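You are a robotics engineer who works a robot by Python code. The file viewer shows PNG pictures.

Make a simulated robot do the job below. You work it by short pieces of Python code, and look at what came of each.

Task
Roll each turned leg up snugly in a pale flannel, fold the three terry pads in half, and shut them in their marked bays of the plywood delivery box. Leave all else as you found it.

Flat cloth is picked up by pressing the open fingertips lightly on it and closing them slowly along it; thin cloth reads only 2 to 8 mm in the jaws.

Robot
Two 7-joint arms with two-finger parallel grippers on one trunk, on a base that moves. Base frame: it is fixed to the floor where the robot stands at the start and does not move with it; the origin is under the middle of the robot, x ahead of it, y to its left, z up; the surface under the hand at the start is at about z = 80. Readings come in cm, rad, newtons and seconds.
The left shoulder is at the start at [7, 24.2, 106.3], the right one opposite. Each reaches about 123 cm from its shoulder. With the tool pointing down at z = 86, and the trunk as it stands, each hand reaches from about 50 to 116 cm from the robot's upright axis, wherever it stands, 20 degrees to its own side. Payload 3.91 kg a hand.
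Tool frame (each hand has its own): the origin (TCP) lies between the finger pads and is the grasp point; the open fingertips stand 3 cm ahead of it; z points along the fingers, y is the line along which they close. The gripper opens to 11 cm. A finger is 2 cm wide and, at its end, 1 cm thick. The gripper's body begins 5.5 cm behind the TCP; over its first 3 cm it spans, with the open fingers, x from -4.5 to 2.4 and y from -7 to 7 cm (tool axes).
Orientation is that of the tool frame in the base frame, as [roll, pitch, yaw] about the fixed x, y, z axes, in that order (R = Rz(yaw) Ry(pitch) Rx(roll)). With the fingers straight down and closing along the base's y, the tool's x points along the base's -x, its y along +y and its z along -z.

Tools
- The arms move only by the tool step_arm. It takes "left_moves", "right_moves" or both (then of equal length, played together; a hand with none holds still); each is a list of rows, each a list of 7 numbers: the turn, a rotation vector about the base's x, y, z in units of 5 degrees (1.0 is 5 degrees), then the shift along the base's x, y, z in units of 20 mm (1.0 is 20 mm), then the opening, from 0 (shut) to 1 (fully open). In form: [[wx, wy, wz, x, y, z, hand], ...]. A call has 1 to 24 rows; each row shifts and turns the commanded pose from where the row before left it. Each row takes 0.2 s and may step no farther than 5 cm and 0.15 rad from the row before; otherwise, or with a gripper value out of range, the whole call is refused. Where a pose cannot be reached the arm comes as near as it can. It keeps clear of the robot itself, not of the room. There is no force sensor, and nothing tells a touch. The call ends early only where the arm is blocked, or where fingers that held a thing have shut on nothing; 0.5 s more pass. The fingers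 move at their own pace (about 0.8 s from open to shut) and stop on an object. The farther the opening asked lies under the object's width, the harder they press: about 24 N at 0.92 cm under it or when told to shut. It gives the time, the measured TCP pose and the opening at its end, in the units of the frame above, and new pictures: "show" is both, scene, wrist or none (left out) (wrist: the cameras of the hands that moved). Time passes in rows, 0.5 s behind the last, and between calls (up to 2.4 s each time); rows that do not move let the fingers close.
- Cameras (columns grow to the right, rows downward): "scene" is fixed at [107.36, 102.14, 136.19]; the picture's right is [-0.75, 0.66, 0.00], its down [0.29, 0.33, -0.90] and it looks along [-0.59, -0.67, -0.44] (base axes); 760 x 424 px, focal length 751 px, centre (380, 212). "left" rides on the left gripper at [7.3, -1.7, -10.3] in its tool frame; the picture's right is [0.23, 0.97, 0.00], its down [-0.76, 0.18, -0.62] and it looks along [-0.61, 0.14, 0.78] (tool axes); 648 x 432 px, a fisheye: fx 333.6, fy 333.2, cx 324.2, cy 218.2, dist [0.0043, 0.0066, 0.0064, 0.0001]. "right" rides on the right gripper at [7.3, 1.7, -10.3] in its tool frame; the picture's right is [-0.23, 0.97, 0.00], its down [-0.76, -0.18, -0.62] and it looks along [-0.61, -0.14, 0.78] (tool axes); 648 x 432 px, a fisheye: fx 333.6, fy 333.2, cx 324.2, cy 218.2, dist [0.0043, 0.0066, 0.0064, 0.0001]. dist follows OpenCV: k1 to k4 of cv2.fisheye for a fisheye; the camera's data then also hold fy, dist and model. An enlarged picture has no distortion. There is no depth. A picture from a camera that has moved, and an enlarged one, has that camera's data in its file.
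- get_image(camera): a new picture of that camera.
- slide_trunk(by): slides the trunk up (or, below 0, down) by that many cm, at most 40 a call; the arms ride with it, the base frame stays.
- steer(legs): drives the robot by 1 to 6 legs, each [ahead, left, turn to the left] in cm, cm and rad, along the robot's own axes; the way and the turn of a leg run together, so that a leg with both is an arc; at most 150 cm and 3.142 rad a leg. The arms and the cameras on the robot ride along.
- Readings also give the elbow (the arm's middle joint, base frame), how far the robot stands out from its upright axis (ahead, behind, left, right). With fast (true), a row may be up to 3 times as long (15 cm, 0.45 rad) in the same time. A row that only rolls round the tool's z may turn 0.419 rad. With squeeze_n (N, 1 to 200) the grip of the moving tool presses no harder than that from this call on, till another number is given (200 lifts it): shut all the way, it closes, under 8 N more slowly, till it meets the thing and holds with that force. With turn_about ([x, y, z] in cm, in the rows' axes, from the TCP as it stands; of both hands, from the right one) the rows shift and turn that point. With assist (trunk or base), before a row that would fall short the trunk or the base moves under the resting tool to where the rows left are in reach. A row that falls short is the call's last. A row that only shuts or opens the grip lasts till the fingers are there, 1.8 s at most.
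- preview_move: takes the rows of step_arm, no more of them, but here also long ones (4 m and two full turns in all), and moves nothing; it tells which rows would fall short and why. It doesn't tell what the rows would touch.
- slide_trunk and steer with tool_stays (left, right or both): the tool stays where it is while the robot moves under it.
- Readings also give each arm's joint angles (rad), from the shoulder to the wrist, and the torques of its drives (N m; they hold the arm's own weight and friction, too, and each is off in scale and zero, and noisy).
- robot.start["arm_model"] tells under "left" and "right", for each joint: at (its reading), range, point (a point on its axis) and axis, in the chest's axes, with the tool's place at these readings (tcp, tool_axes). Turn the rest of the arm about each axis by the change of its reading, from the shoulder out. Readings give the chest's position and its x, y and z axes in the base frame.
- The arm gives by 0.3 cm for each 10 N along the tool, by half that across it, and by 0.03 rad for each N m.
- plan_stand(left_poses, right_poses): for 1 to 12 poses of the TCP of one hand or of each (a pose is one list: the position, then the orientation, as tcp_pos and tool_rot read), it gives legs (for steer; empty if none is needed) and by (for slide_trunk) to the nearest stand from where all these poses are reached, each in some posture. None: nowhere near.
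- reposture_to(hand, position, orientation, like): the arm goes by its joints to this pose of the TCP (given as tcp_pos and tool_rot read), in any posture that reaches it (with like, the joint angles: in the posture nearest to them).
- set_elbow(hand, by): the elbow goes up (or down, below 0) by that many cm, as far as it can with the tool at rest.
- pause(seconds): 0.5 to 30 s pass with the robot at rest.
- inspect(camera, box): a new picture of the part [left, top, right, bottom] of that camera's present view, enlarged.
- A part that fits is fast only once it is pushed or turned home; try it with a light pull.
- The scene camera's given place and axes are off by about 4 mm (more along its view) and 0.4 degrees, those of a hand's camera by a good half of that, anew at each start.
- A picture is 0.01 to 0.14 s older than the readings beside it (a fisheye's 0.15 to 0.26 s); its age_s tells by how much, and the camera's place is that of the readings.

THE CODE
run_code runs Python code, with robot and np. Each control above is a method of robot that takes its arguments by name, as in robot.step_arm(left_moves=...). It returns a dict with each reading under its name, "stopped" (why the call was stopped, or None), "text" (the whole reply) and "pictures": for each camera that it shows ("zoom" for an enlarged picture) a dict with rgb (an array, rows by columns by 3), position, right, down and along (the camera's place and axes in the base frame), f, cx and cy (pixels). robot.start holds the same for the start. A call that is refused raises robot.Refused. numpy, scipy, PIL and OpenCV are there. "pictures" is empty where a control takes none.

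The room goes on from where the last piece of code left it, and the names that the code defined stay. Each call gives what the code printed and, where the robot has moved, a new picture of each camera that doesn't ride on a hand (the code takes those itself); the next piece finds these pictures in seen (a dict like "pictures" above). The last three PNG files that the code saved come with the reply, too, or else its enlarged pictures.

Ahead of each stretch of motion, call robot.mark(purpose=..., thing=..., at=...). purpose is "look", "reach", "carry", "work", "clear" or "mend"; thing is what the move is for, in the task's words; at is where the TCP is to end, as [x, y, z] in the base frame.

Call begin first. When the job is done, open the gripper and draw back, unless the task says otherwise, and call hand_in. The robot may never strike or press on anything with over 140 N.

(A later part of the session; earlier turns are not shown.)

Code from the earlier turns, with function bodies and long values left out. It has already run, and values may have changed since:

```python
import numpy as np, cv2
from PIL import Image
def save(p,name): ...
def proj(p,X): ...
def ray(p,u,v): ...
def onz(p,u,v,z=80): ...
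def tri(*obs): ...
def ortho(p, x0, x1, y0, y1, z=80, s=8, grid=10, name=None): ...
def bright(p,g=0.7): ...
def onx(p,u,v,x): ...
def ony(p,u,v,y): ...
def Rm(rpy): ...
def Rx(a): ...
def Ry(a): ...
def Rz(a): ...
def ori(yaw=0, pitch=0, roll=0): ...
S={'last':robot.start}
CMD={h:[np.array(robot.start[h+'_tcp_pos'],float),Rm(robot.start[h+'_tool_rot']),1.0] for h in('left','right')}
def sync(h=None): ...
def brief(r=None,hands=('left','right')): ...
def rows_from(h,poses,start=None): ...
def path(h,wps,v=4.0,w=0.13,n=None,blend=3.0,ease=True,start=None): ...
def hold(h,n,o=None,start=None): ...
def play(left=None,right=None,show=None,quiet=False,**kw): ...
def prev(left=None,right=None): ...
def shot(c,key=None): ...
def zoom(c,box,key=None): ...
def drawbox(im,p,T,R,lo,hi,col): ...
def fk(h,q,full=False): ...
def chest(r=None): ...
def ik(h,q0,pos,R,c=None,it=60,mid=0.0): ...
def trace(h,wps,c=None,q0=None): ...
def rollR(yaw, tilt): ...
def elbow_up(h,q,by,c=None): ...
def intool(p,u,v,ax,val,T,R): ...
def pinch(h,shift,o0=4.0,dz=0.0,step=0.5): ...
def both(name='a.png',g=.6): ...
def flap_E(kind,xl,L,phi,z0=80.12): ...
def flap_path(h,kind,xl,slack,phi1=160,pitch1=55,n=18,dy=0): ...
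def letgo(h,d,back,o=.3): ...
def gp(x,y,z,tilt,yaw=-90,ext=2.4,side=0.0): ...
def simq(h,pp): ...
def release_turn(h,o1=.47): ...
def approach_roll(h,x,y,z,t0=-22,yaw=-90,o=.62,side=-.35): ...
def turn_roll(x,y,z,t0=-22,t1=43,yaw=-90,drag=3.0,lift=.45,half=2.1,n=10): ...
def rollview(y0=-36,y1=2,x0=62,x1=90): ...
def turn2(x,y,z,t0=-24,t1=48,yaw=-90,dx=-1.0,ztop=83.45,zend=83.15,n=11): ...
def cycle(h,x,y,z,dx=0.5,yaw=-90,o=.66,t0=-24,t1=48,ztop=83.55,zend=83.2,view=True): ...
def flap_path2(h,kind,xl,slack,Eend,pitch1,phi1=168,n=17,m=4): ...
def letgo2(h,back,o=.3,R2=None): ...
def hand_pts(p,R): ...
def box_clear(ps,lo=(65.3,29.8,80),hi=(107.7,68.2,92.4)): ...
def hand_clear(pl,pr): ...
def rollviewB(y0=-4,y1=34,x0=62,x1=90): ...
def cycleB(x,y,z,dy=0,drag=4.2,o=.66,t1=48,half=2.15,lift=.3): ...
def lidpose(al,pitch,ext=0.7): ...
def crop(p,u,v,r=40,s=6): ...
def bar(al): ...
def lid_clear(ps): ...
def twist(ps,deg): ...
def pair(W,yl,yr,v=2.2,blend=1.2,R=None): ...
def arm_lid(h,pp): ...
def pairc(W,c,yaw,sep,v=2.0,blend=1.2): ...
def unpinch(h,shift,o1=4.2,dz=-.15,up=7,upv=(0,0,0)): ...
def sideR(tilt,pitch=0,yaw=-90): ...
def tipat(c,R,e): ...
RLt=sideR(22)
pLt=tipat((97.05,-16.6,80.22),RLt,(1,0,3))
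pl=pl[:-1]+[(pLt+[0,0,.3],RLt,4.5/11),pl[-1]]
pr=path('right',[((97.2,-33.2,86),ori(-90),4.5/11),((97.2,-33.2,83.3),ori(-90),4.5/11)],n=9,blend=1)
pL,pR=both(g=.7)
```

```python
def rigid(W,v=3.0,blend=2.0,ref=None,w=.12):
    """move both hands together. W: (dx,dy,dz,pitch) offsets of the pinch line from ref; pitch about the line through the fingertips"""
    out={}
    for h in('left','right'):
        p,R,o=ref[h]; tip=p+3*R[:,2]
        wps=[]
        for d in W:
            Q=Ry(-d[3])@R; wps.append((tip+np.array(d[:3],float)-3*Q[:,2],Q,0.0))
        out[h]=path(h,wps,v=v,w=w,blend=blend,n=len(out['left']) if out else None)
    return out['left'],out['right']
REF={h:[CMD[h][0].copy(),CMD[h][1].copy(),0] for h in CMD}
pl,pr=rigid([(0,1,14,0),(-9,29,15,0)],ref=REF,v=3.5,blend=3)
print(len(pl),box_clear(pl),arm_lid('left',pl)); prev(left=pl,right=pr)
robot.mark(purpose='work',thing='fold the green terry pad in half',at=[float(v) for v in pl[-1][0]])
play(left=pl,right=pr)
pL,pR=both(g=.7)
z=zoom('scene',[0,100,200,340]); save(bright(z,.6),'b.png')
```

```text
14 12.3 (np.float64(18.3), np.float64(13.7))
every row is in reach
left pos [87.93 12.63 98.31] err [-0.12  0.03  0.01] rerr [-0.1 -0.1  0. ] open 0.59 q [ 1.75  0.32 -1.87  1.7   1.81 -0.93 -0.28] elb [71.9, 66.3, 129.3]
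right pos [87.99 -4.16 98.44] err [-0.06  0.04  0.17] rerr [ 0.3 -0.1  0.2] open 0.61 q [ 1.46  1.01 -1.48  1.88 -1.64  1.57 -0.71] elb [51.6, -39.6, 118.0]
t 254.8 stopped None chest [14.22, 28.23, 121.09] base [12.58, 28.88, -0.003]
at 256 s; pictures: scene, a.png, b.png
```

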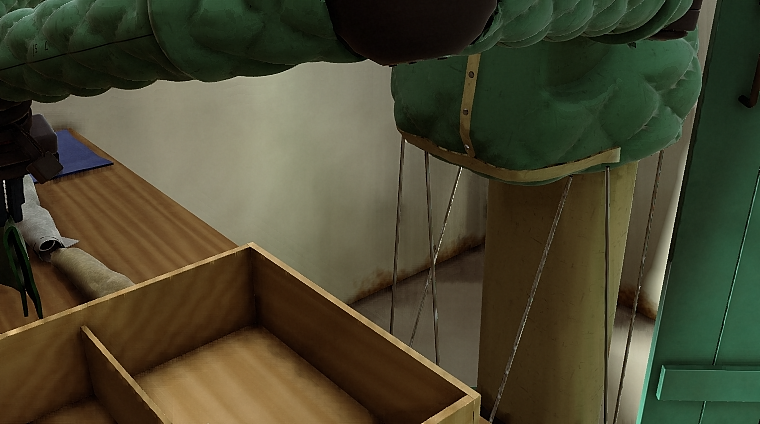

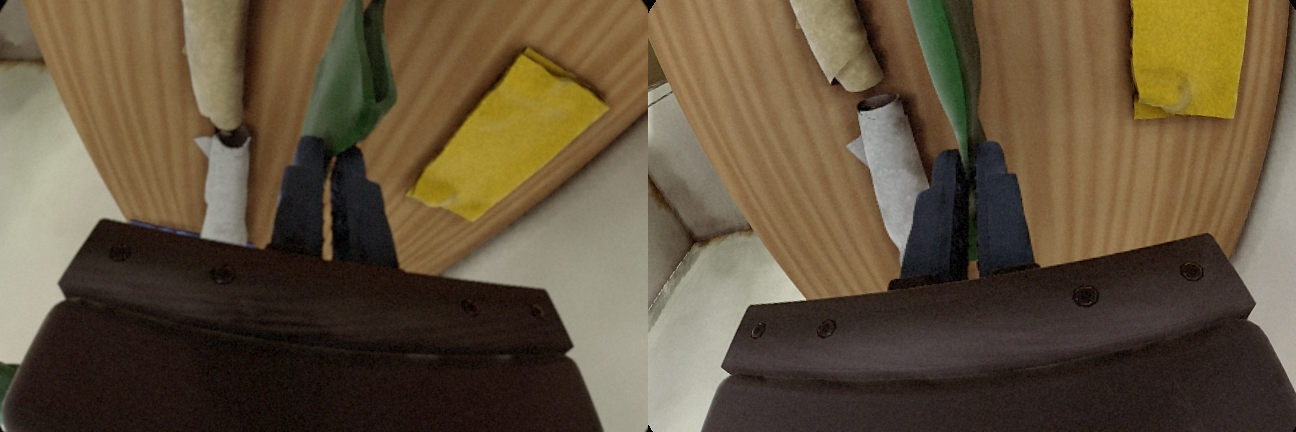

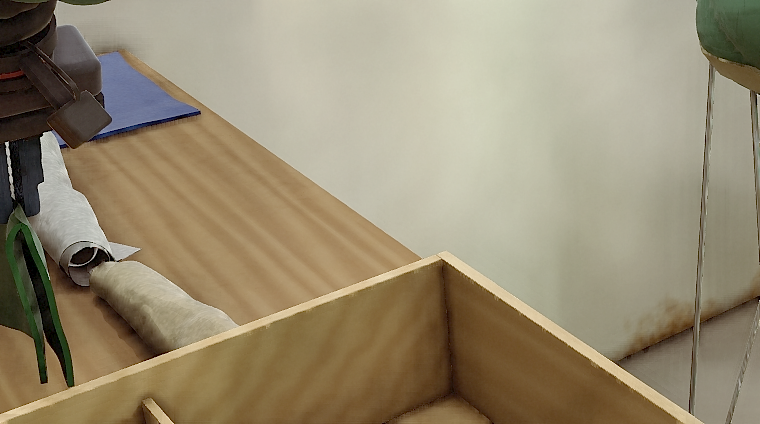

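```python
pl,pr=rigid([(-9.2,29,11.3,0),(-6.3,29,9.2,-5),(-1.8,29,5.2,-17),(1.0,29,1.4,-28)],ref=REF,v=2.0,blend=1.2)
print(len(pl),box_clear(pl),lid_clear(pl),arm_lid('left',pl)); prev(left=pl,right=pr)
robot.mark(purpose='work',thing='fold the green terry pad in half',at=[float(v) for v in pl[-1][0]])
play(left=pl,right=pr)
pL,pR=both(g=.7)
```

```text
11 3.7 4.3 (np.float64(2.0), np.float64(5.2))
every row is in reach
left pos [99.35 12.56 84.33] err [-0.01 -0.04 -0.04] rerr [-0.3 -0.4  0.1] open 0.57 q [ 1.44  0.13 -1.76  1.02  2.19 -1.33 -0.73] elb [73.5, 55.9, 113.4]
right pos [99.51 -4.15 84.4 ] err [0.05 0.05 0.08] rerr [-0.  -0.  -0.1] open 0.61 q [ 1.36  0.67 -1.57  1.22 -1.44  1.8  -1.01] elb [63.5, -26.5, 111.9]
t 258.8 stopped None chest [14.46, 28.24, 121.21] base [12.58, 28.88, -0.003]
at 259 s; pictures: scene, a.png
```

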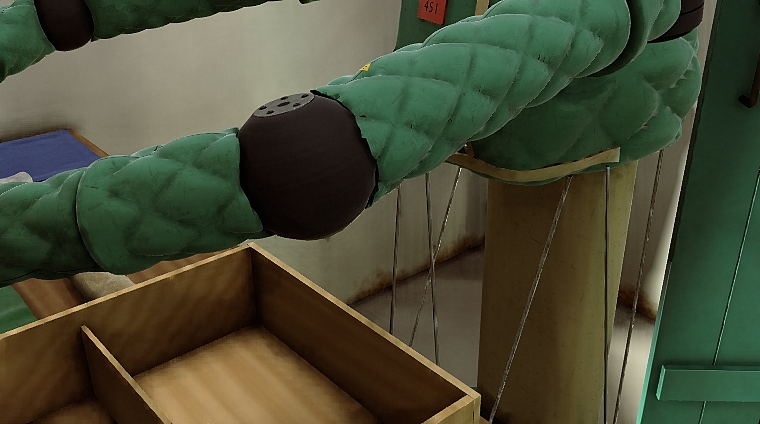

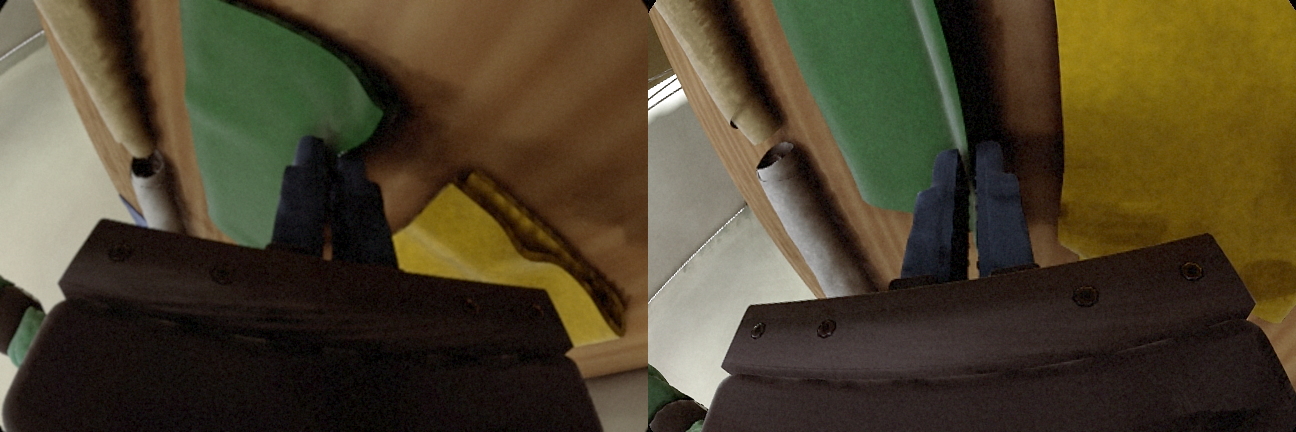

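```python
def drop_fold(h,dirx,hover,Rh,o=2.6/11):
    p,R,_=CMD[h]
    ps=[(p+[.3*dirx,0,.1],R,1.7/11),(p+[.9*dirx,0,.3],R,o),(p+[1.3*dirx,0,.5],R,o),(p+[1.9*dirx,0,1.0],R,o)]
    ps+=path(h,[(p+[2.4*dirx,0,3.5],R,o),(hover,Rh,o)],start=ps[-1],n=6,blend=1.5)
    return ps
pl=drop_fold('left',1,(96,12,96),sideR(10)); pr=drop_fold('right',1,(96,-6,96),ori(-90))
print(box_clear(pl),lid_clear(pl),arm_lid('left',pl))
for h,pp in(('left',pl),):
    q=np.array(S['last'][h+'_joint angles'])
    print([arm_lid(h,[x]) for x in pp])
```

```text
3.7 4.0 (np.float64(1.0), np.float64(5.2))
[(np.float64(1.8), np.float64(5.2)), (np.float64(1.5), np.float64(5.4)), (np.float64(1.3), np.float64(5.6)), (np.float64(1.1), np.float64(6.0)), (np.float64(1.0), np.float64(7.7)), (np.float64(2.9), np.float64(10.9)), (np.float64(5.6), np.float64(13.8)), (np.float64(8.6), np.float64(16.6)), (np.float64(11.7), np.float64(19.3)), (np.float64(13.2), np.float64(20.4))]
at 259 s; pictures: none, as the robot has not moved
```

```python
def drop_fold(h,dirx,hover,Rh,o=2.6/11,unp=3.5):
    p,R,_=CMD[h]; tip=p+3*R[:,2]; ps=[]
    for i,(dx,dz,g) in enumerate([(.3,.1,1.7/11),(.9,.2,o),(1.4,.3,o),(2.0,.7,o)]):
        Q=Ry(-dirx*unp*(i+1))@R; ps.append((tip+[dx*dirx,0,dz]-3*Q[:,2],Q,g))
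    ps+=path(h,[(ps[-1][0]+[.2*dirx,0,2.5],Ry(-dirx*5)@Q,o),(hover,Rh,o)],start=ps[-1],n=6,blend=1.5)
    return ps
pl=drop_fold('left',1,(96,12,96),sideR(10)); pr=drop_fold('right',1,(96,-6,96),ori(-90))
print(box_clear(pl),lid_clear(pl),arm_lid('left',pl))
robot.mark(purpose='clear',thing='folded green terry pad',at=[96,12,96])
play(left=pl,right=pr)
pL,pR=both(g=.7)
Image.fromarray(np.hstack([ortho(bright(pL,.7),80,118,-16,22,z=80.9,s=16,grid=2),ortho(bright(pR,.7),80,118,-16,22,z=80.9,s=16,grid=2)])).save('b.png')
z=zoom('scene',[0,270,110,350]); save(bright(z,.6),'c.png')
```

```text
3.7 4.3 (np.float64(2.5), np.float64(5.7))
left pos [95.79 12.05 96.09] err [-0.21  0.05  0.09] rerr [-0.1 -0.1 -0.2] open 2.56 q [ 1.75  0.18 -1.92  1.43  1.86 -1.11 -0.41] elb [73.2, 59.0, 129.3]
right pos [95.95 -6.   96.17] err [-0.05  0.    0.17] rerr [0.1 0.  0.1] open 2.6 q [ 1.46  0.92 -1.51  1.66 -1.65  1.54 -0.83] elb [55.3, -36.6, 117.5]
t 262.0 stopped None chest [14.32, 28.17, 121.05] base [12.58, 28.87, -0.003]
at 262 s; pictures: scene, a.png, b.png, c.png
```

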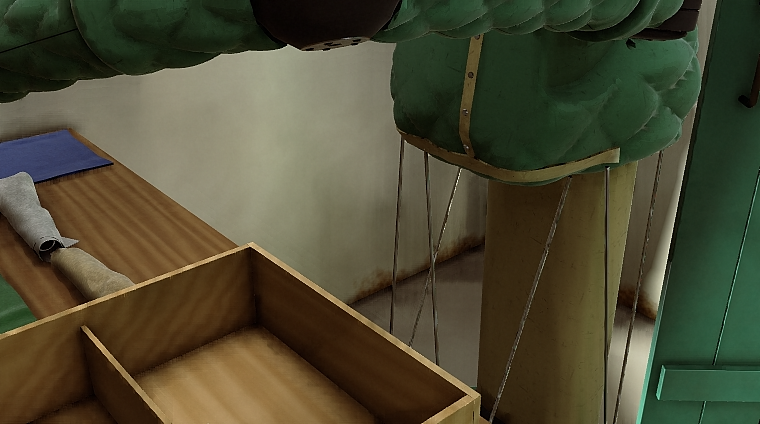

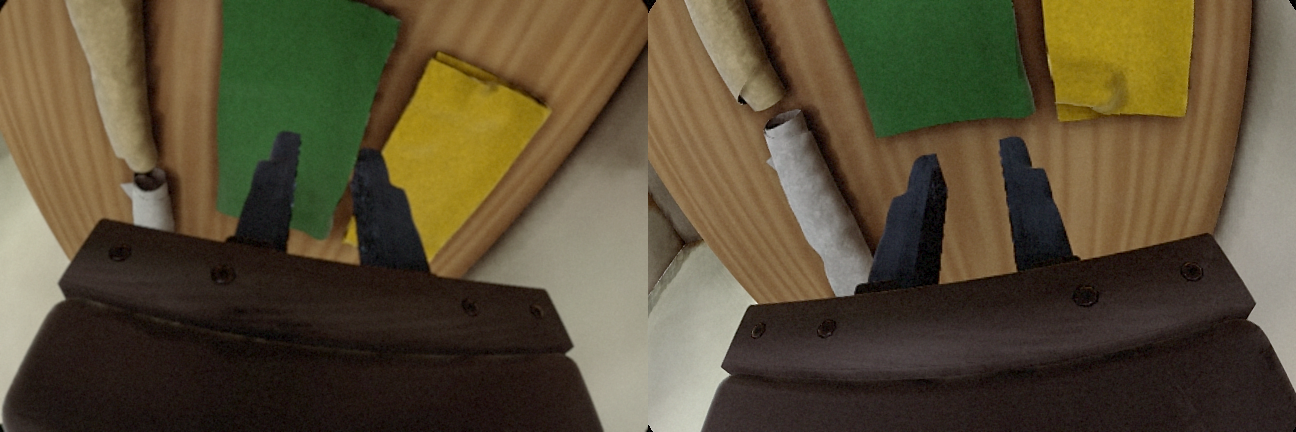

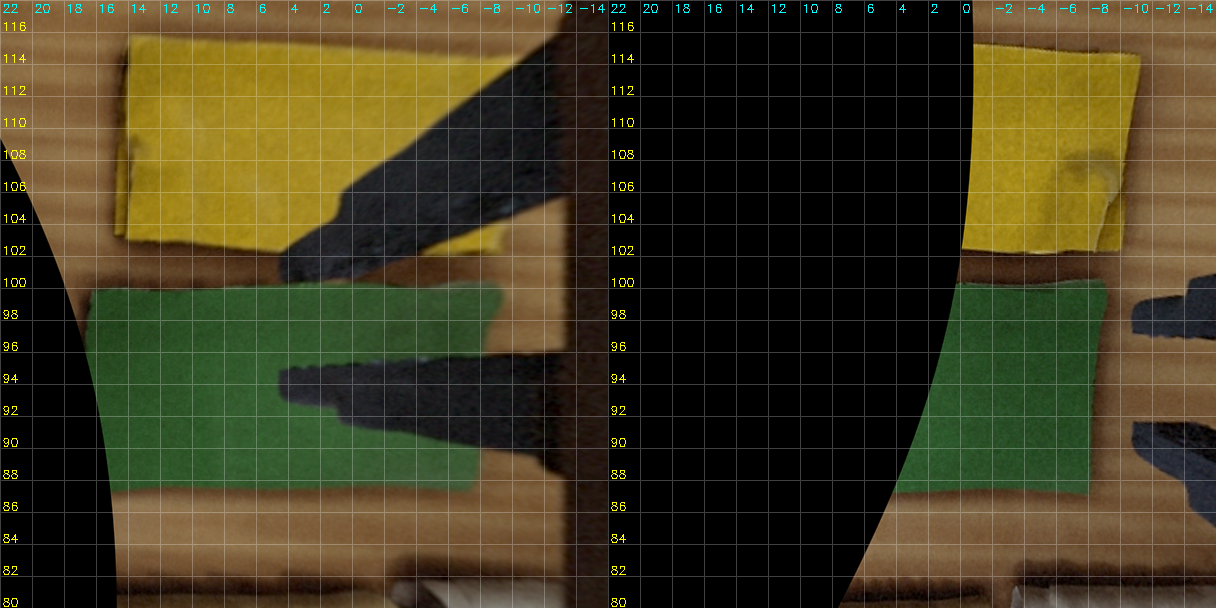

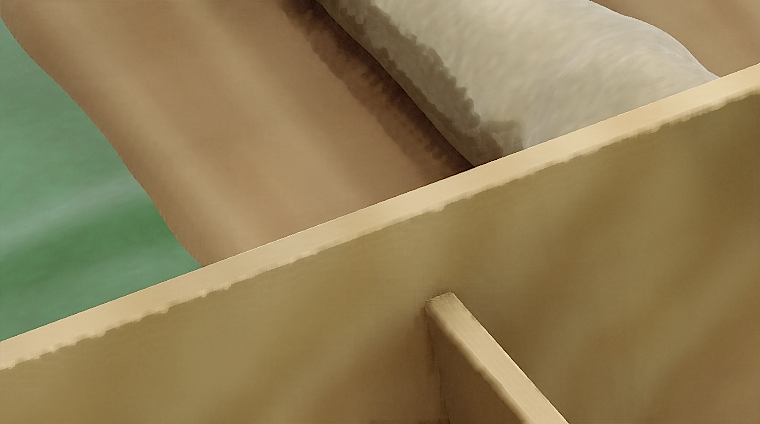

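```python
Rb=ori(-136.8); c=np.array([74.3,-42.7,83.3])
pr=path('right',[((77,-39,94),Rb,1.0),(c+[0,0,5],Rb,1.0)],v=4,blend=2)
prev(right=pr); simq('right',pr)
robot.mark(purpose='reach',thing='blue terry pad',at=[float(v) for v in c])
play(right=pr)
pR=shot('right'); save(bright(pR,.7),'a.png')
ortho(bright(pR,.7),54,90,-66,-28,z=80.4,s=18,grid=2,name='b.png')
```

```text
every row is in reach
right q [ 1.33  1.53 -1.57  1.76 -1.63  1.34 -0.52] elbow [ 26. -50. 119.] min [ 26. -50. 117.] max [ 55. -38. 119.] wrist [ 74. -43. 107.] e 0.00
right pos [ 74.23 -42.69  88.43] err [-0.07  0.01  0.13] rerr [-0.  -0.3 -0.1] open 10.94 q [ 1.27  1.54 -1.5   1.77 -1.63  1.33 -0.52] elb [25.0, -49.6, 119.8]
t 265.9 stopped None chest [14.04, 27.93, 121.09] base [12.58, 28.88, -0.003]
at 266 s; pictures: scene, a.png, b.png
```

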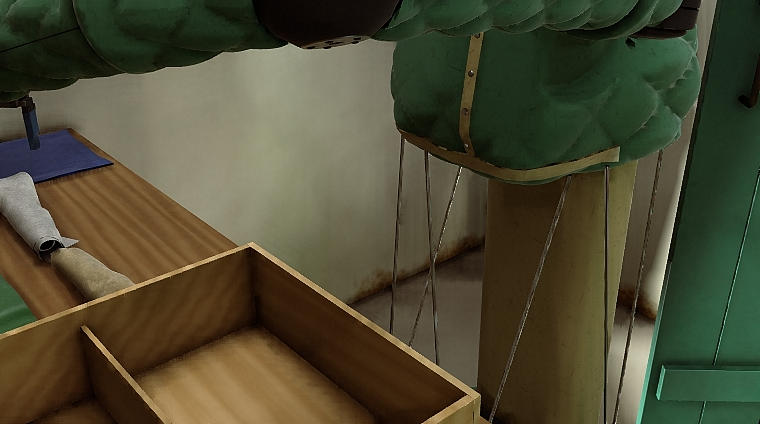

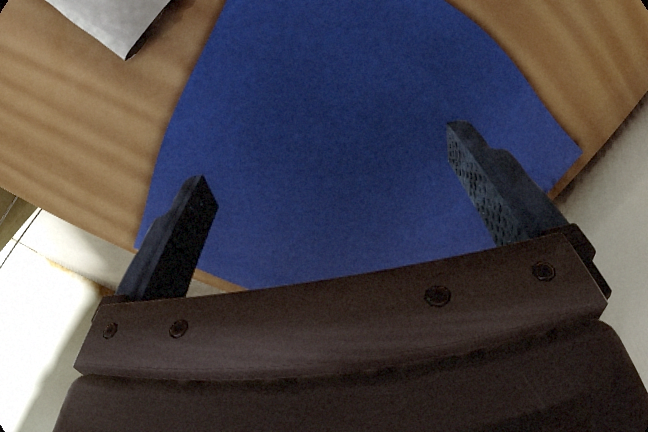

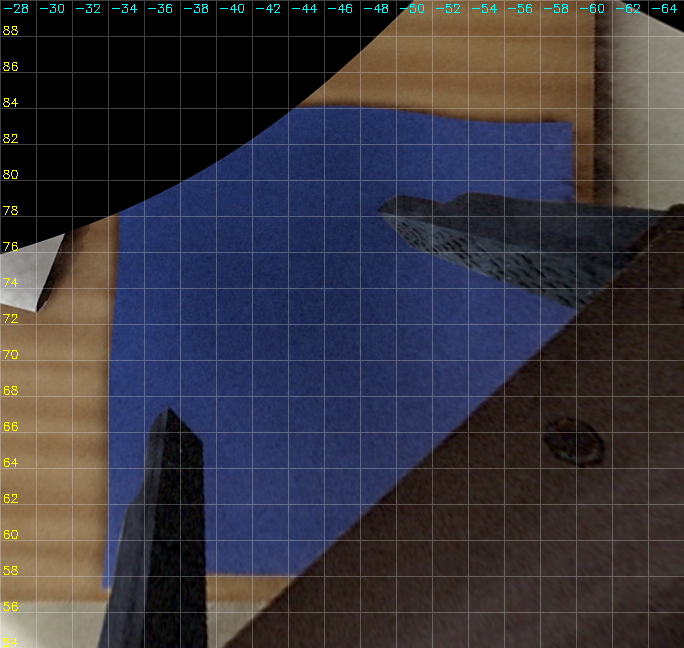

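```python
pr=path('right',[(c,Rb)],n=4)
play(right=pr)
e=c+[26.8,21.7,0]
robot.mark(purpose='carry',thing='slide the blue terry pad within reach of both hands',at=[float(v) for v in e])
pr=path('right',[(c+[27.6,0,0],Rb),(e,Rb)],v=2.8,blend=2.2)
pr+=path('right',[(e+[0,0,2.2],Rb),((97.2,-26,93),ori(-90),4.5/11)],start=pr[-1],v=3,blend=1)
pl=path('left',[((96,9,96),sideR(12,yaw=0),4.5/11),((96.5,0,95),sideR(16,yaw=90),4.5/11)],n=len(pr))
print(len(pr),hand_clear(pl,pr),lid_clear(pl)); prev(left=pl,right=pr); simq('left',pl); simq('right',pr)
play(left=pl,right=pr)
pL,pR=both(g=.7)
Image.fromarray(np.hstack([ortho(bright(pL,.7),78,120,-44,-6,z=80.4,s=16,grid=2),ortho(bright(pR,.7),78,120,-44,-6,z=80.4,s=16,grid=2)])).save('b.png')
```

```text
right pos [ 74.26 -42.74  83.46] err [-0.04 -0.04  0.16] rerr [ 0.1 -0.2 -0.1] open 10.94 q [ 1.21  1.52 -1.52  1.74 -1.65  1.25 -0.52] elb [26.2, -49.5, 118.9]
t 266.9 stopped None chest [14.05, 27.93, 121.09] base [12.58, 28.88, -0.003]
28 9.7 12.0
every row is in reach
left q [ 1.88 -0.1  -2.23  1.22  2.35 -0.84  2.53] elbow [ 72.  43. 135.] min [ 72.  43. 129.] max [ 74.  58. 135.] wrist [ 97.   5. 113.] e 0.00
right q [ 1.41  1.05 -1.49  1.45 -1.65  1.5  -1.17] elbow [ 50. -42. 116.] min [ 29. -50. 111.] max [ 55. -38. 117.] wrist [ 97. -26. 112.] e 0.00
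left pos [9.639e+01 6.000e-02 9.507e+01] err [-0.11  0.06  0.07] rerr [ 0.1  0.2 -0.2] open 4.47 q [ 1.87 -0.09 -2.19  1.24  2.28 -0.86  2.58] elb [71.8, 45.0, 135.1]
right pos [ 97.24 -25.97  93.13] err [0.04 0.03 0.13] rerr [ 0.2 -0.1  0. ] open 4.47 q [ 1.47  1.07 -1.57  1.48 -1.62  1.47 -1.17] elb [48.8, -41.5, 118.2]
t 274.0 stopped None chest [14.27, 27.94, 121.1] base [12.58, 28.88, -0.003]
at 274 s; pictures: scene, a.png, b.png
```

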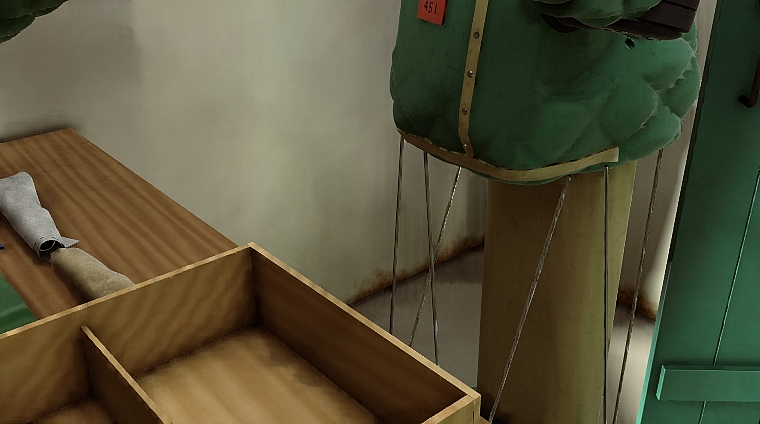

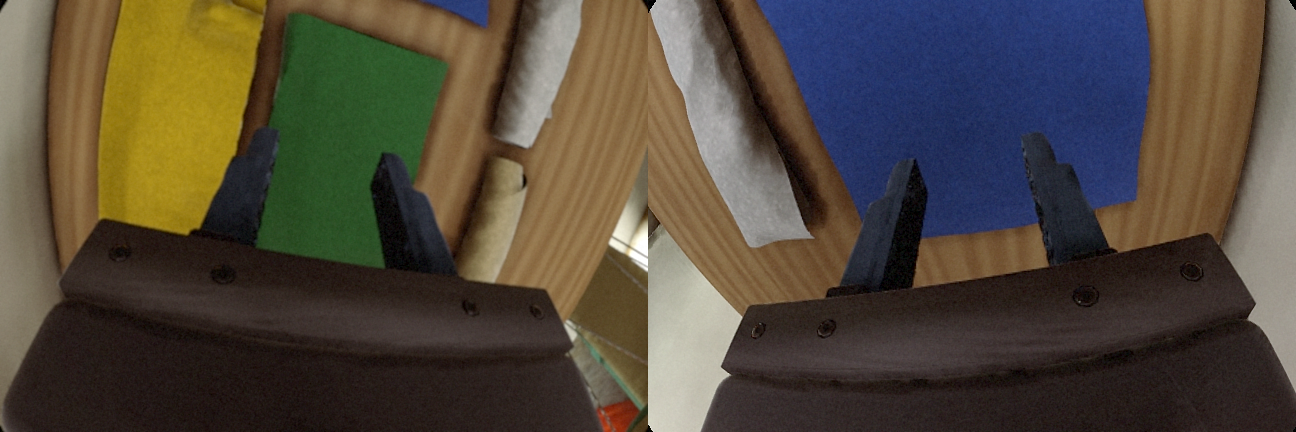

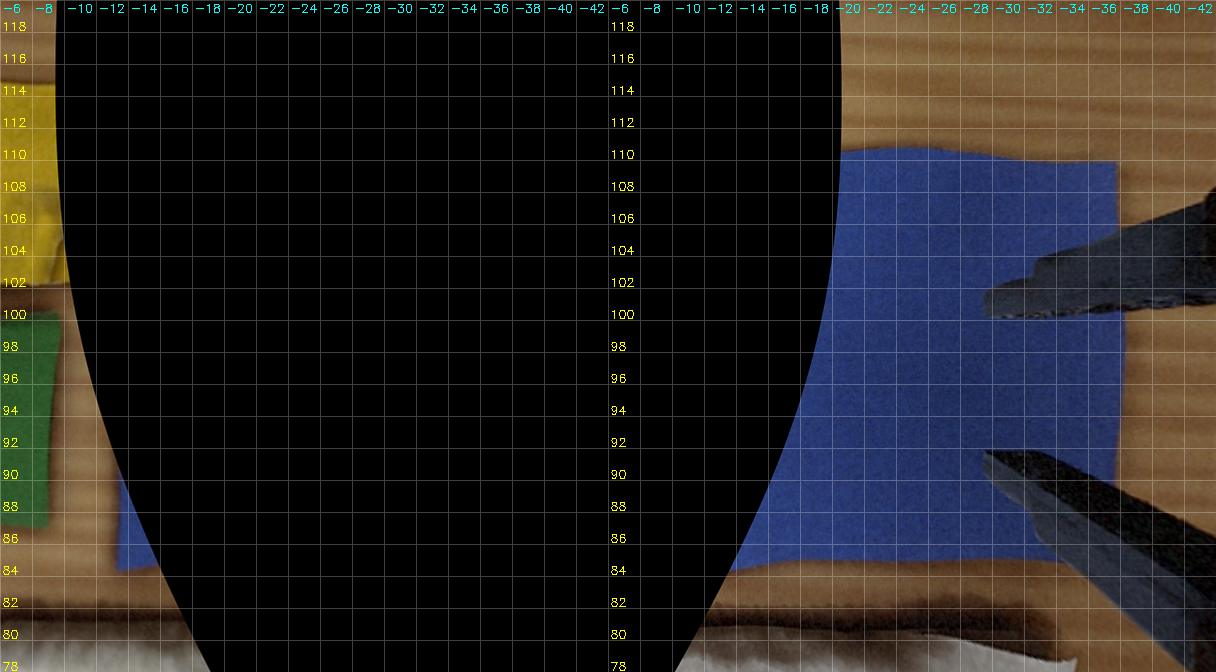

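```python
RLt=sideR(22,yaw=90); pLt=tipat((97.5,-16.7,80.18),RLt,(-1,0,3)); print(np.round(pLt,2))
pl=path('left',[((97.5,-13,90),sideR(21,yaw=90),4.5/11),(pLt+[0,0,2.5],RLt,4.5/11),(pLt,RLt,4.5/11)],v=3.0,blend=1.5)
pl=pl[:-1]+[(pLt+[0,0,.3],RLt,4.5/11),pl[-1]]
pr=path('right',[((97.45,-33.8,87),ori(-90),4.5/11),((97.45,-33.8,83.3),ori(-90),4.5/11)],n=7,blend=1)
print(len(pl),hand_clear(pl,pr),box_clear(pl),arm_lid('left',pl)); prev(left=pl,right=pr+[pr[-1]]*(len(pl)-len(pr))); simq('left',pl)
robot.mark(purpose='reach',thing='midline of the blue terry pad',at=[float(v) for v in pLt])
play(left=pl,right=pr); print(S['last']['left_joint torques'],S['last']['right_joint torques'])
pL,pR=both(g=.7)
Image.fromarray(np.hstack([ortho(bright(pL,.7),80,114,-36,-2,z=80.4,s=18,grid=2),ortho(bright(pR,.7),80,114,-42,-8,z=80.4,s=18,grid=2)])).save('b.png')
```

```text
[ 97.5  -16.5   83.34]
10 3.0 26.0 (np.float64(18.8), np.float64(16.5))
every row is in reach
left q [ 1.54 -0.38 -2.11  0.69  2.24 -0.89  2.45] elbow [ 70.  29. 117.] min [ 70.  29. 117.] max [ 73.  43. 133.] wrist [ 97.  -9. 101.] e 0.00
left pos [ 97.38 -16.53  83.49] err [-0.12 -0.03  0.15] rerr [ 0.5  0.2 -0.1] open 4.47 q [ 1.53 -0.36 -2.05  0.72  2.14 -0.92  2.49] elb [69.2, 30.4, 117.3]
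right pos [ 97.45 -33.81  83.48] err [ 0.   -0.01  0.18] rerr [ 0.1 -0.1 -0.1] open 4.47 q [ 1.35  1.07 -1.58  1.32 -1.63  1.34 -1.32] elb [48.2, -41.5, 114.8]
t 276.2 stopped None chest [14.23, 27.77, 121.01] base [12.58, 28.88, -0.003]
[66.55, -0.57, 15.37, -4.98, 0.05, 0.45, 0.02] [35.11, 8.49, 17.29, -4.3, 0.56, 0.54, 0.16]
at 276 s; pictures: scene, a.png, b.png
```

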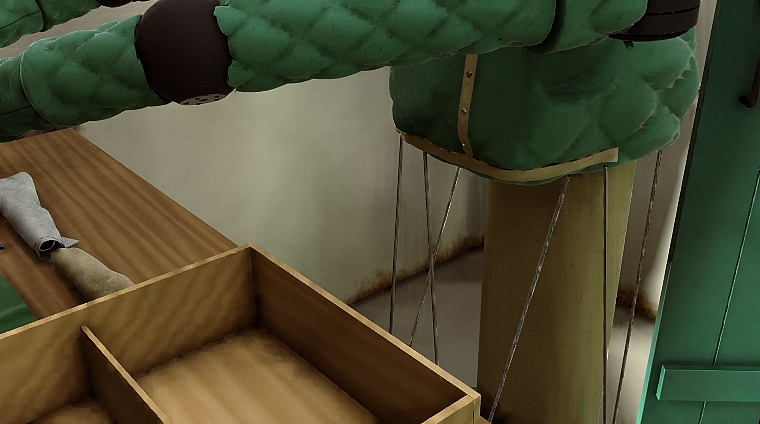

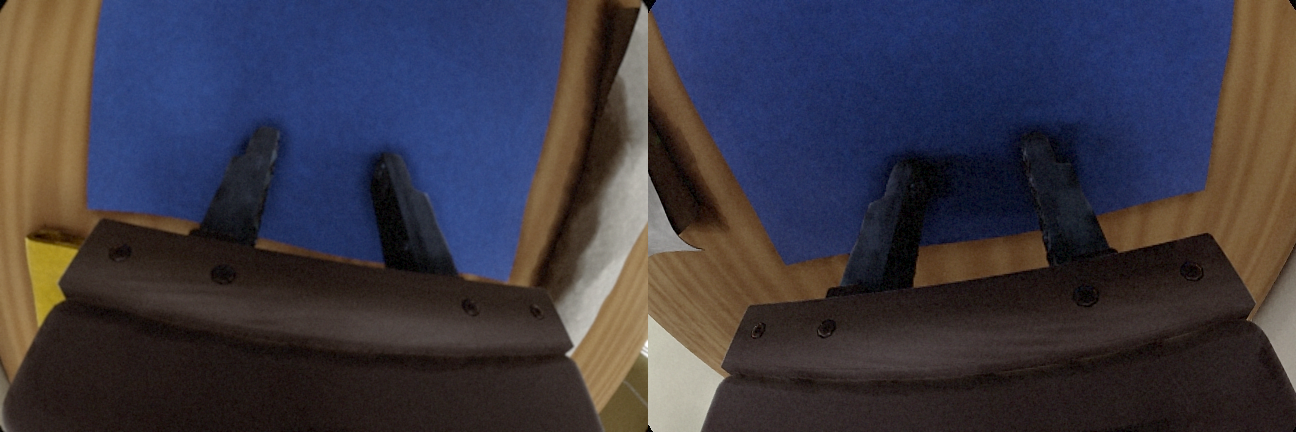

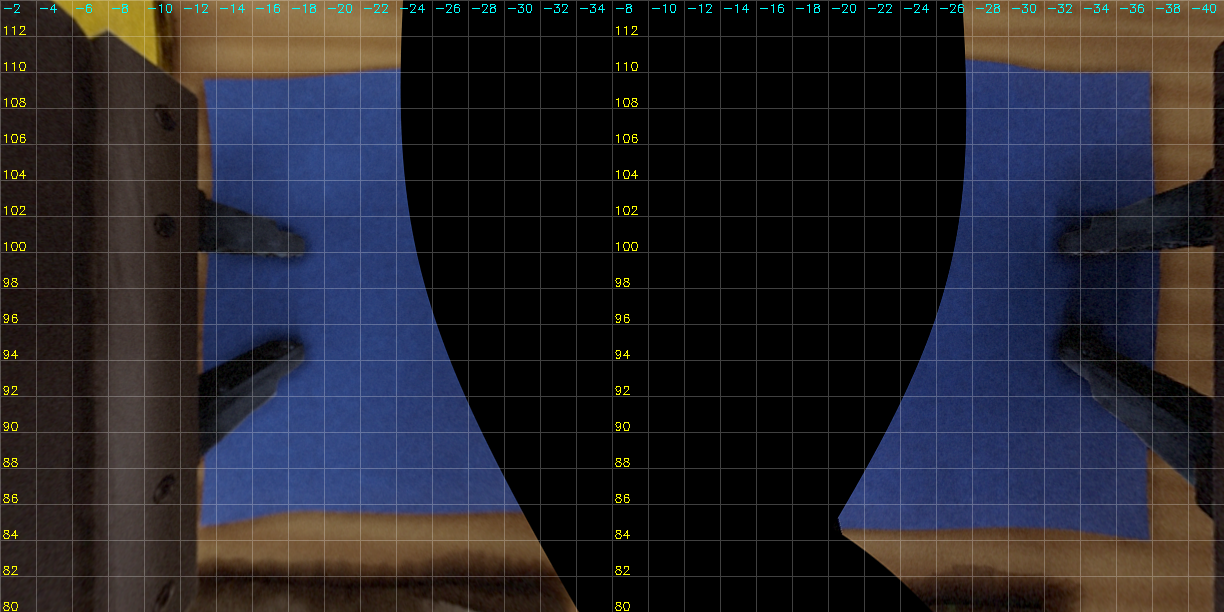

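```python
robot.mark(purpose='work',thing='pinch the blue pad along its midline',at=[float(v) for v in pLt])
play(left=pinch('left',(-.3,0,0),o0=4.5,dz=-.05),right=pinch('right',(-.45,0,0),o0=4.5,dz=-.03))
pL,pR=both(g=.7)
Image.fromarray(np.hstack([ortho(bright(pL,.7),80,114,-36,-2,z=80.4,s=18,grid=2),ortho(bright(pR,.7),80,114,-42,-8,z=80.4,s=18,grid=2)])).save('b.png')
REF={h:[CMD[h][0].copy(),CMD[h][1].copy(),0] for h in CMD}
DY=49.15-(-25.4)
pl,pr=rigid([(0,2,14,0),(-5,30,26,0),(-6.5,DY-3,26,0),(-6.5,DY,19,0)],ref=REF,v=4,blend=3)
print(len(pl),box_clear(pl),box_clear(pr),lid_clear(pl),lid_clear(pr),arm_lid('left',pl),arm_lid('right',pr)); prev(left=pl,right=pr); simq('left',pl); simq('right',pr)
```

```text
left pos [ 97.23 -16.49  83.46] err [0.03 0.01 0.17] rerr [-0.1  0.2 -0.1] open 0.67 q [ 1.53 -0.36 -2.06  0.73  2.16 -0.9   2.49] elb [69.3, 30.6, 117.6]
right pos [ 97.08 -33.8   83.45] err [0.08 0.   0.18] rerr [ 0.5 -0.1  0. ] open 0.63 q [ 1.35  1.08 -1.58  1.32 -1.62  1.34 -1.32] elb [47.9, -41.7, 114.8]
t 289.1 stopped None chest [14.19, 27.79, 121.06] base [12.58, 28.88, -0.003]
25 6.7 6.9 11.5 12.2 (np.float64(13.3), np.float64(17.4)) (np.float64(14.2), np.float64(23.0))
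every row is in reach
left q [ 2.04  0.94 -2.23  1.78  2.14 -1.02  2.13] elbow [ 52.  93. 135.] min [ 52.  30. 119.] max [ 73.  93. 143.] wrist [ 91.  65. 120.] e 0.00
right q [ 1.56  0.24 -1.55  1.55 -1.59  1.6  -0.27] elbow [ 74.  -6. 120.] min [ 48. -43. 115.] max [ 74.  -6. 123.] wrist [ 90.  41. 121.] e 0.00
at 289 s; pictures: scene, a.png, b.png
```

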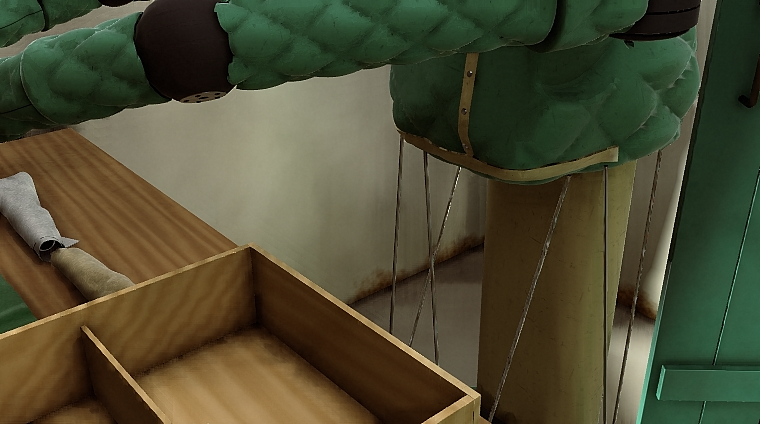

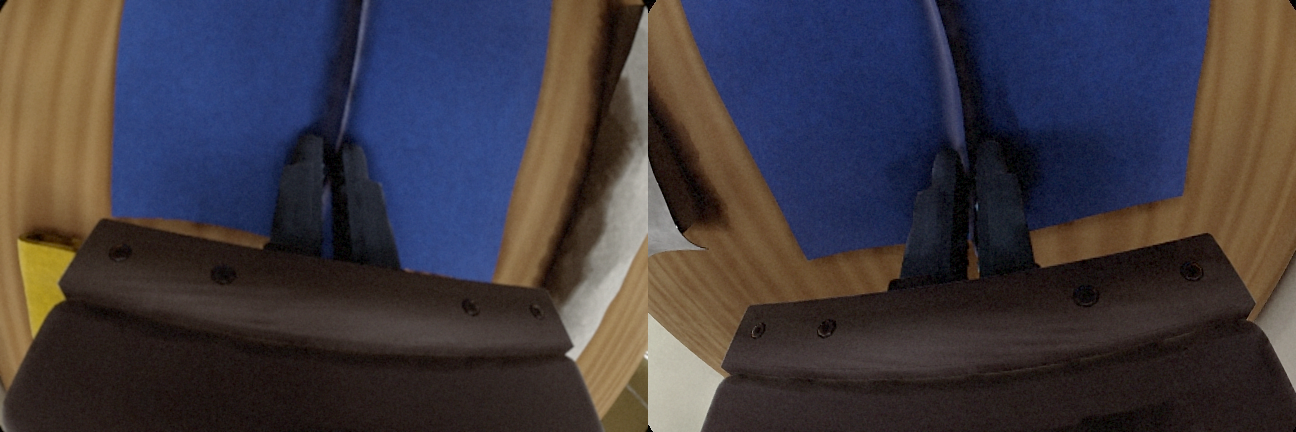

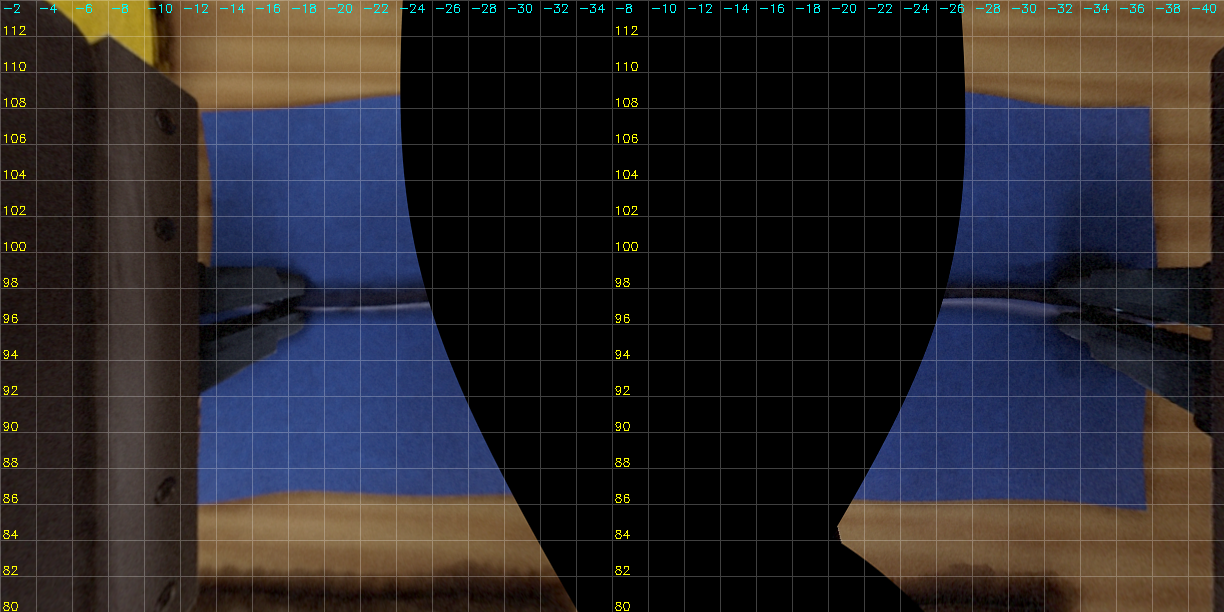

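```python
pl,pr=rigid([(0,2,14,0),(-4,30,26,0),(-5.2,DY-3,26,0),(-5.2,DY,21,0)],ref=REF,v=4,blend=3)
robot.mark(purpose='work',thing='fold the blue terry pad in half',at=[float(v) for v in pl[5][0]])
play(left=pl[:6],right=pr[:6],quiet=True)
robot.mark(purpose='carry',thing='folded blue terry pad to the PADS bay',at=[float(v) for v in pl[-1][0]])
if not S['last']['stopped']: play(left=pl[6:],right=pr[6:])
pL,pR=both(g=.7)
Image.fromarray(np.hstack([ortho(bright(pL,.7),80,114,26,72,z=80.7,s=14,grid=2),ortho(bright(pR,.7),80,114,26,72,z=80.7,s=14,grid=2)])).save('b.png')
```

```text
left pos [ 91.97  57.95 104.3 ] err [-0.03 -0.1   0.01] rerr [ 0.1  0.1 -0.2] open 0.42 q [ 2.02  0.94 -2.14  1.77  2.1  -1.08  2.18] elb [52.1, 94.5, 134.2]
right pos [ 91.81  40.69 104.3 ] err [ 0.01 -0.06  0.03] rerr [ 0.1 -0.1  0.1] open 0.61 q [ 1.6   0.27 -1.55  1.56 -1.56  1.59 -0.28] elb [73.0, -6.6, 122.7]
t 296.5 stopped None chest [14.27, 28.91, 121.07] base [12.58, 28.88, -0.003]
at 297 s; pictures: scene, a.png, b.png
```

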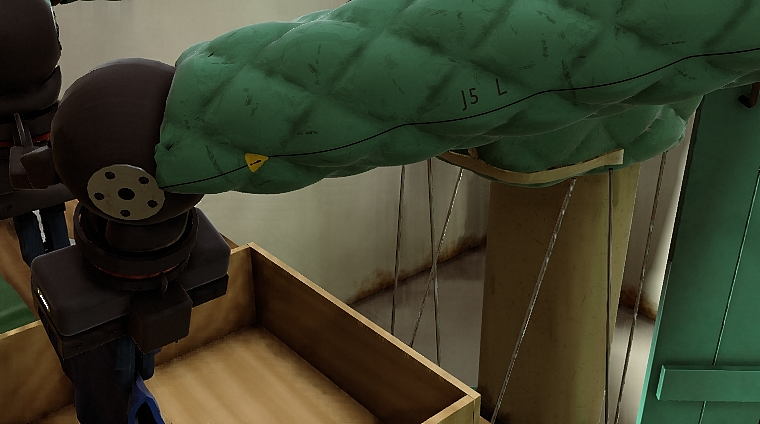

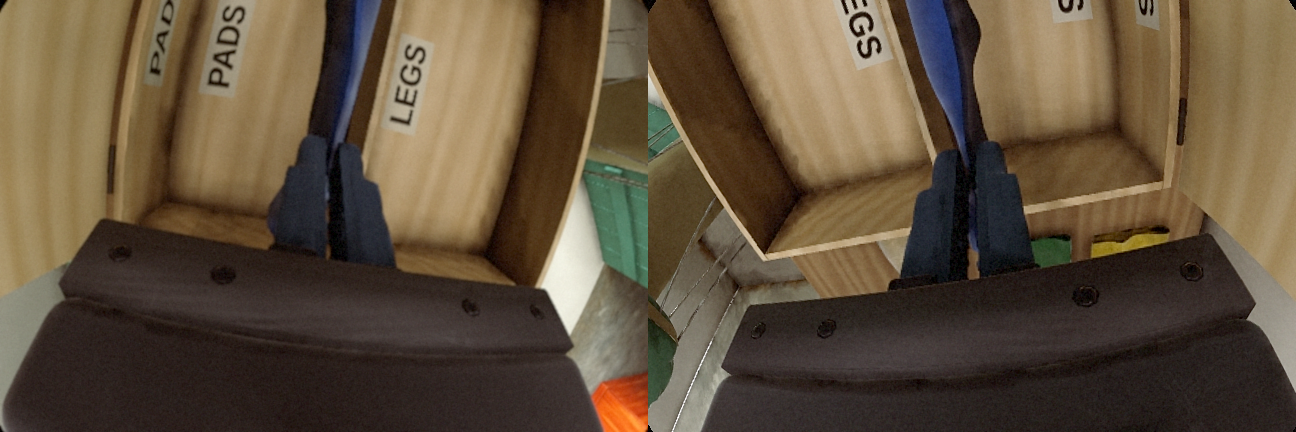

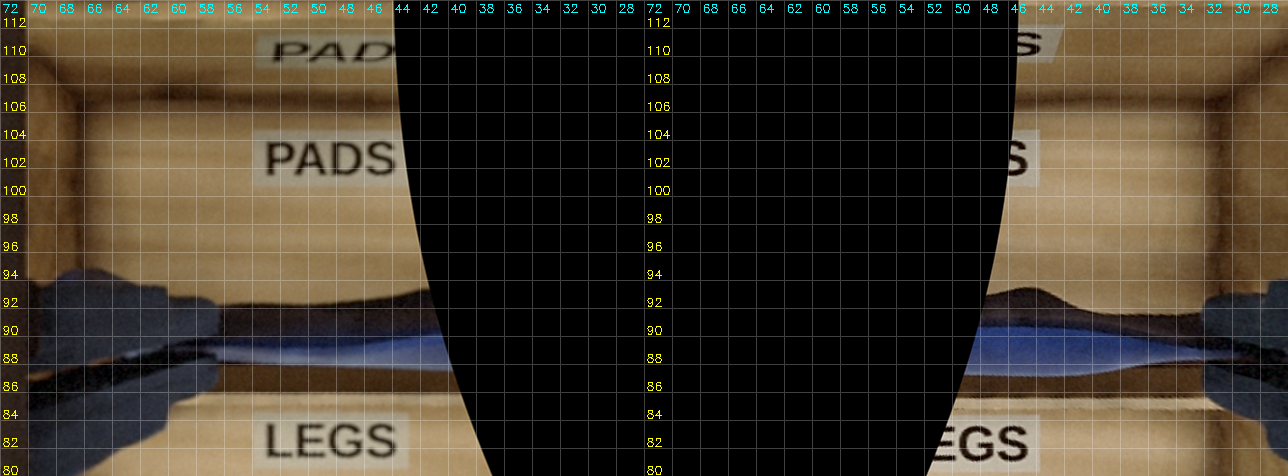

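```python
WALLS=[((65.3,30.1,80),(66.1,68.2,91.75)),((106.8,30.1,80),(107.7,68.2,91.75)),((65.3,30.1,80),(107.7,31.0,91.75)),((65.3,67.0,80),(107.7,68.2,91.75)),((87.1,30.1,80),(88.0,68.2,89.8))]
def hand_dense(p,R,o=0):
    import itertools
    w=o*5.5
    B=[((-2.4,-6.2,-11),(2.4,6.2,-5.5)),((-4.5,-1.8,-9.5),(0,1.8,-5.5)),((5.6,-3.5,-13),(9.3,3.5,-9.0)),((-4.5,-4.5,-24),(4.5,4.5,-11)),((-1,w,-5.5),(1,w+1.5,.5)),((-1,-w-1.5,-5.5),(1,-w,.5)),((-1,w,0),(1,w+1,3)),((-1,-w-1,0),(1,-w,3))]
    C=np.vstack([np.array(list(itertools.product(*[np.linspace(a,b,max(2,int((b-a)/.8)+1)) for a,b in zip(lo,hi)]))) for lo,hi in B])
    return p+C@R.T
def wall_clear(ps):
    m=np.full(len(WALLS),99.)
    for p,R,o in ps:
        X=hand_dense(p,R,o)
        for i,(lo,hi) in enumerate(WALLS): m[i]=min(m[i],np.linalg.norm(np.maximum(0,np.maximum(np.array(lo)-X,X-np.array(hi))),axis=1).min())
    return dict(zip(['front','back','right','left','div'],np.round(m,1).tolist()))
pl,pr=rigid([(-5.9,DY,11.9,0),(-3.3,DY,9.7,0),(0.9,DY,5.8,2),(3.1,DY,2.4,5)],ref=REF,v=2.2,blend=1.2)
def drop_fold_bay(st,o=2.4/11):
    p,R,_=st; tip=p+3*R[:,2]; ps=[]
    for dx,dz,pit,g in [(.2,.1,2,1.6/11),(.8,.1,5,o),(1.4,.2,8,o),(2.0,.7,10,o),(2.0,2.5,12,o)]:
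        Q=Ry(-pit)@R; ps.append((tip+[dx,0,dz]-3*Q[:,2],Q,g))
    return ps
for pp in(pl,pr): print(wall_clear(pp),lid_clear(pp),wall_clear(drop_fold_bay(pp[-1])),lid_clear(drop_fold_bay(pp[-1])))
print(arm_lid('left',pl),arm_lid('right',pr)); prev(left=pl,right=pr)
```

```text
{'front': 20.8, 'back': 0.9, 'right': 22.5, 'left': 1.5, 'div': 3.5} 1.9 {'front': 26.7, 'back': 0.4, 'right': 22.3, 'left': 1.4, 'div': 5.4} 1.1
{'front': 21.1, 'back': 1.3, 'right': 5.2, 'left': 17.1, 'div': 3.4} 2.1 {'front': 26.4, 'back': 1.4, 'right': 5.2, 'left': 17.1, 'div': 5.2} 1.8
(np.float64(4.6), np.float64(5.9)) (np.float64(5.1), np.float64(7.3))
every row is in reach
at 298 s; pictures: scene
```

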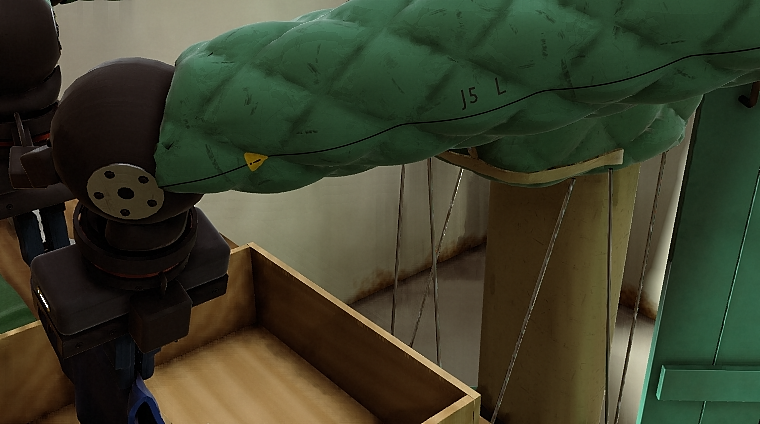

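```python
pl,pr=rigid([(-6.1,DY-.3,11.9,0),(-3.5,DY-.3,9.7,0),(0.7,DY-.3,5.8,2),(2.8,DY-.3,2.4,5)],ref=REF,v=2.2,blend=1.2)
robot.mark(purpose='carry',thing='folded blue terry pad into the PADS bay',at=[float(v) for v in pl[-1][0]])
play(left=pl,right=pr)
pL,pR=both(g=.6)
```

```text
left pos [99.7  57.6  85.82] err [-0.06 -0.15  0.14] rerr [ 0.   0.1 -0.2] open 0.42 q [ 1.7   0.82 -2.1   1.54  2.   -0.86  2.05] elb [59.1, 90.2, 124.6]
right pos [99.57 40.34 85.74] err [ 0.03 -0.11  0.08] rerr [ 0.2 -0.1  0. ] open 0.61 q [ 1.44  0.21 -1.66  1.34 -1.76  1.38 -0.41] elb [73.0, -3.4, 113.5]
t 300.6 stopped None chest [14.3, 28.91, 121.08] base [12.58, 28.88, -0.003]
at 301 s; pictures: scene, a.png
```

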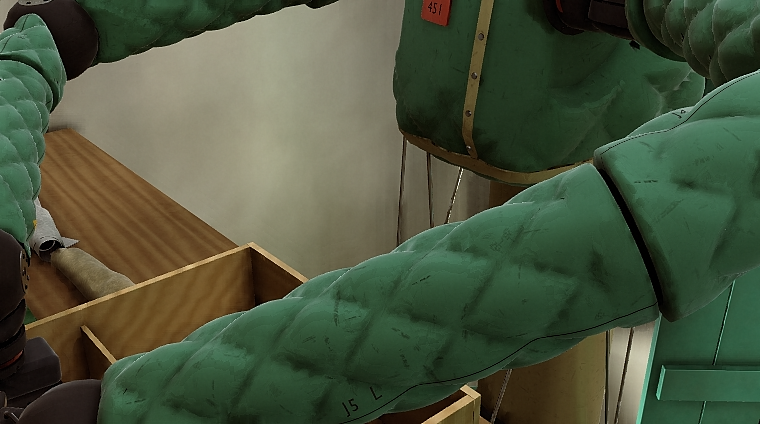

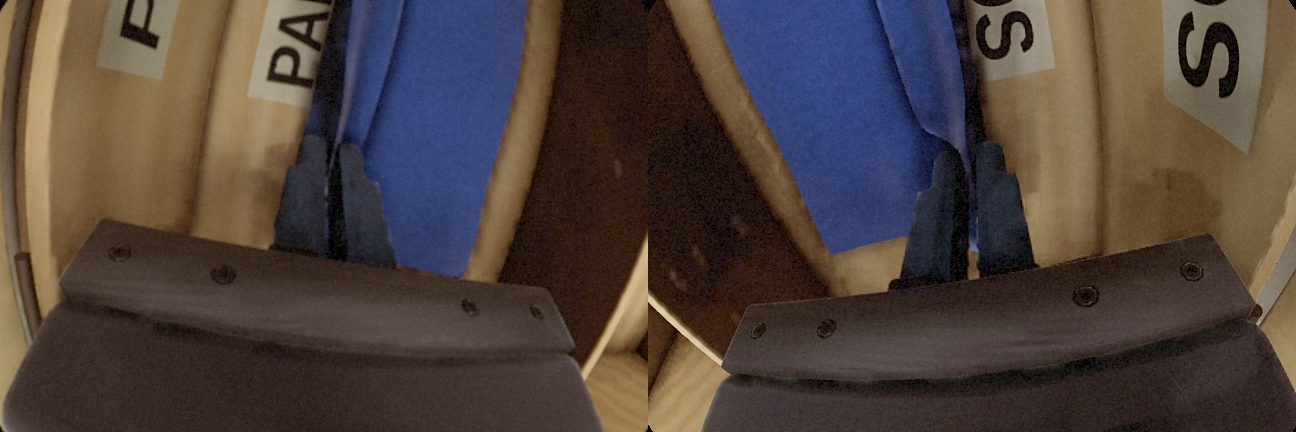

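```python
pl=drop_fold_bay(CMD['left']); pr=drop_fold_bay(CMD['right'])
pl+=path('left',[((98,56,97),sideR(14,8,yaw=90)),((96,53,104),sideR(8,0,yaw=75))],start=pl[-1],n=7)
pr+=path('right',[((98,38.5,97),sideR(0,8)),((96,34,104),ori(-75))],start=pr[-1],n=7)
print(wall_clear(pl),wall_clear(pr),lid_clear(pl),lid_clear(pr),hand_clear(pl,pr))
robot.mark(purpose='clear',thing='blue terry pad in the PADS bay',at=[96,53,104])
play(left=pl,right=pr)
pL,pR=both(g=.6)
Image.fromarray(np.hstack([ortho(bright(pL,.7),84,110,28,70,z=81.5,s=16,grid=2),ortho(bright(pR,.7),84,110,28,70,z=81.5,s=16,grid=2)])).save('b.png')
```

```text
{'front': 26.4, 'back': 0.7, 'right': 22.0, 'left': 1.6, 'div': 5.1} {'front': 26.1, 'back': 1.6, 'right': 5.0, 'left': 17.4, 'div': 4.9} 1.4 2.1 0.8
left pos [ 95.93  52.77 104.08] err [-0.07 -0.23  0.08] rerr [0.  0.4 0.1] open 2.44 q [ 2.    0.75 -2.13  1.69  1.96 -1.19  2.08] elb [58.6, 87.5, 136.8]
right pos [ 95.99  33.84 104.11] err [-0.01 -0.16  0.11] rerr [0.1 0.  0. ] open 2.42 q [ 1.6   0.35 -1.56  1.53 -1.55  1.58 -0.66] elb [71.9, -11.0, 122.89]
t 304.0 stopped None chest [14.33, 28.81, 121.07] base [12.58, 28.87, -0.003]
at 304 s; pictures: scene, a.png, b.png
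```

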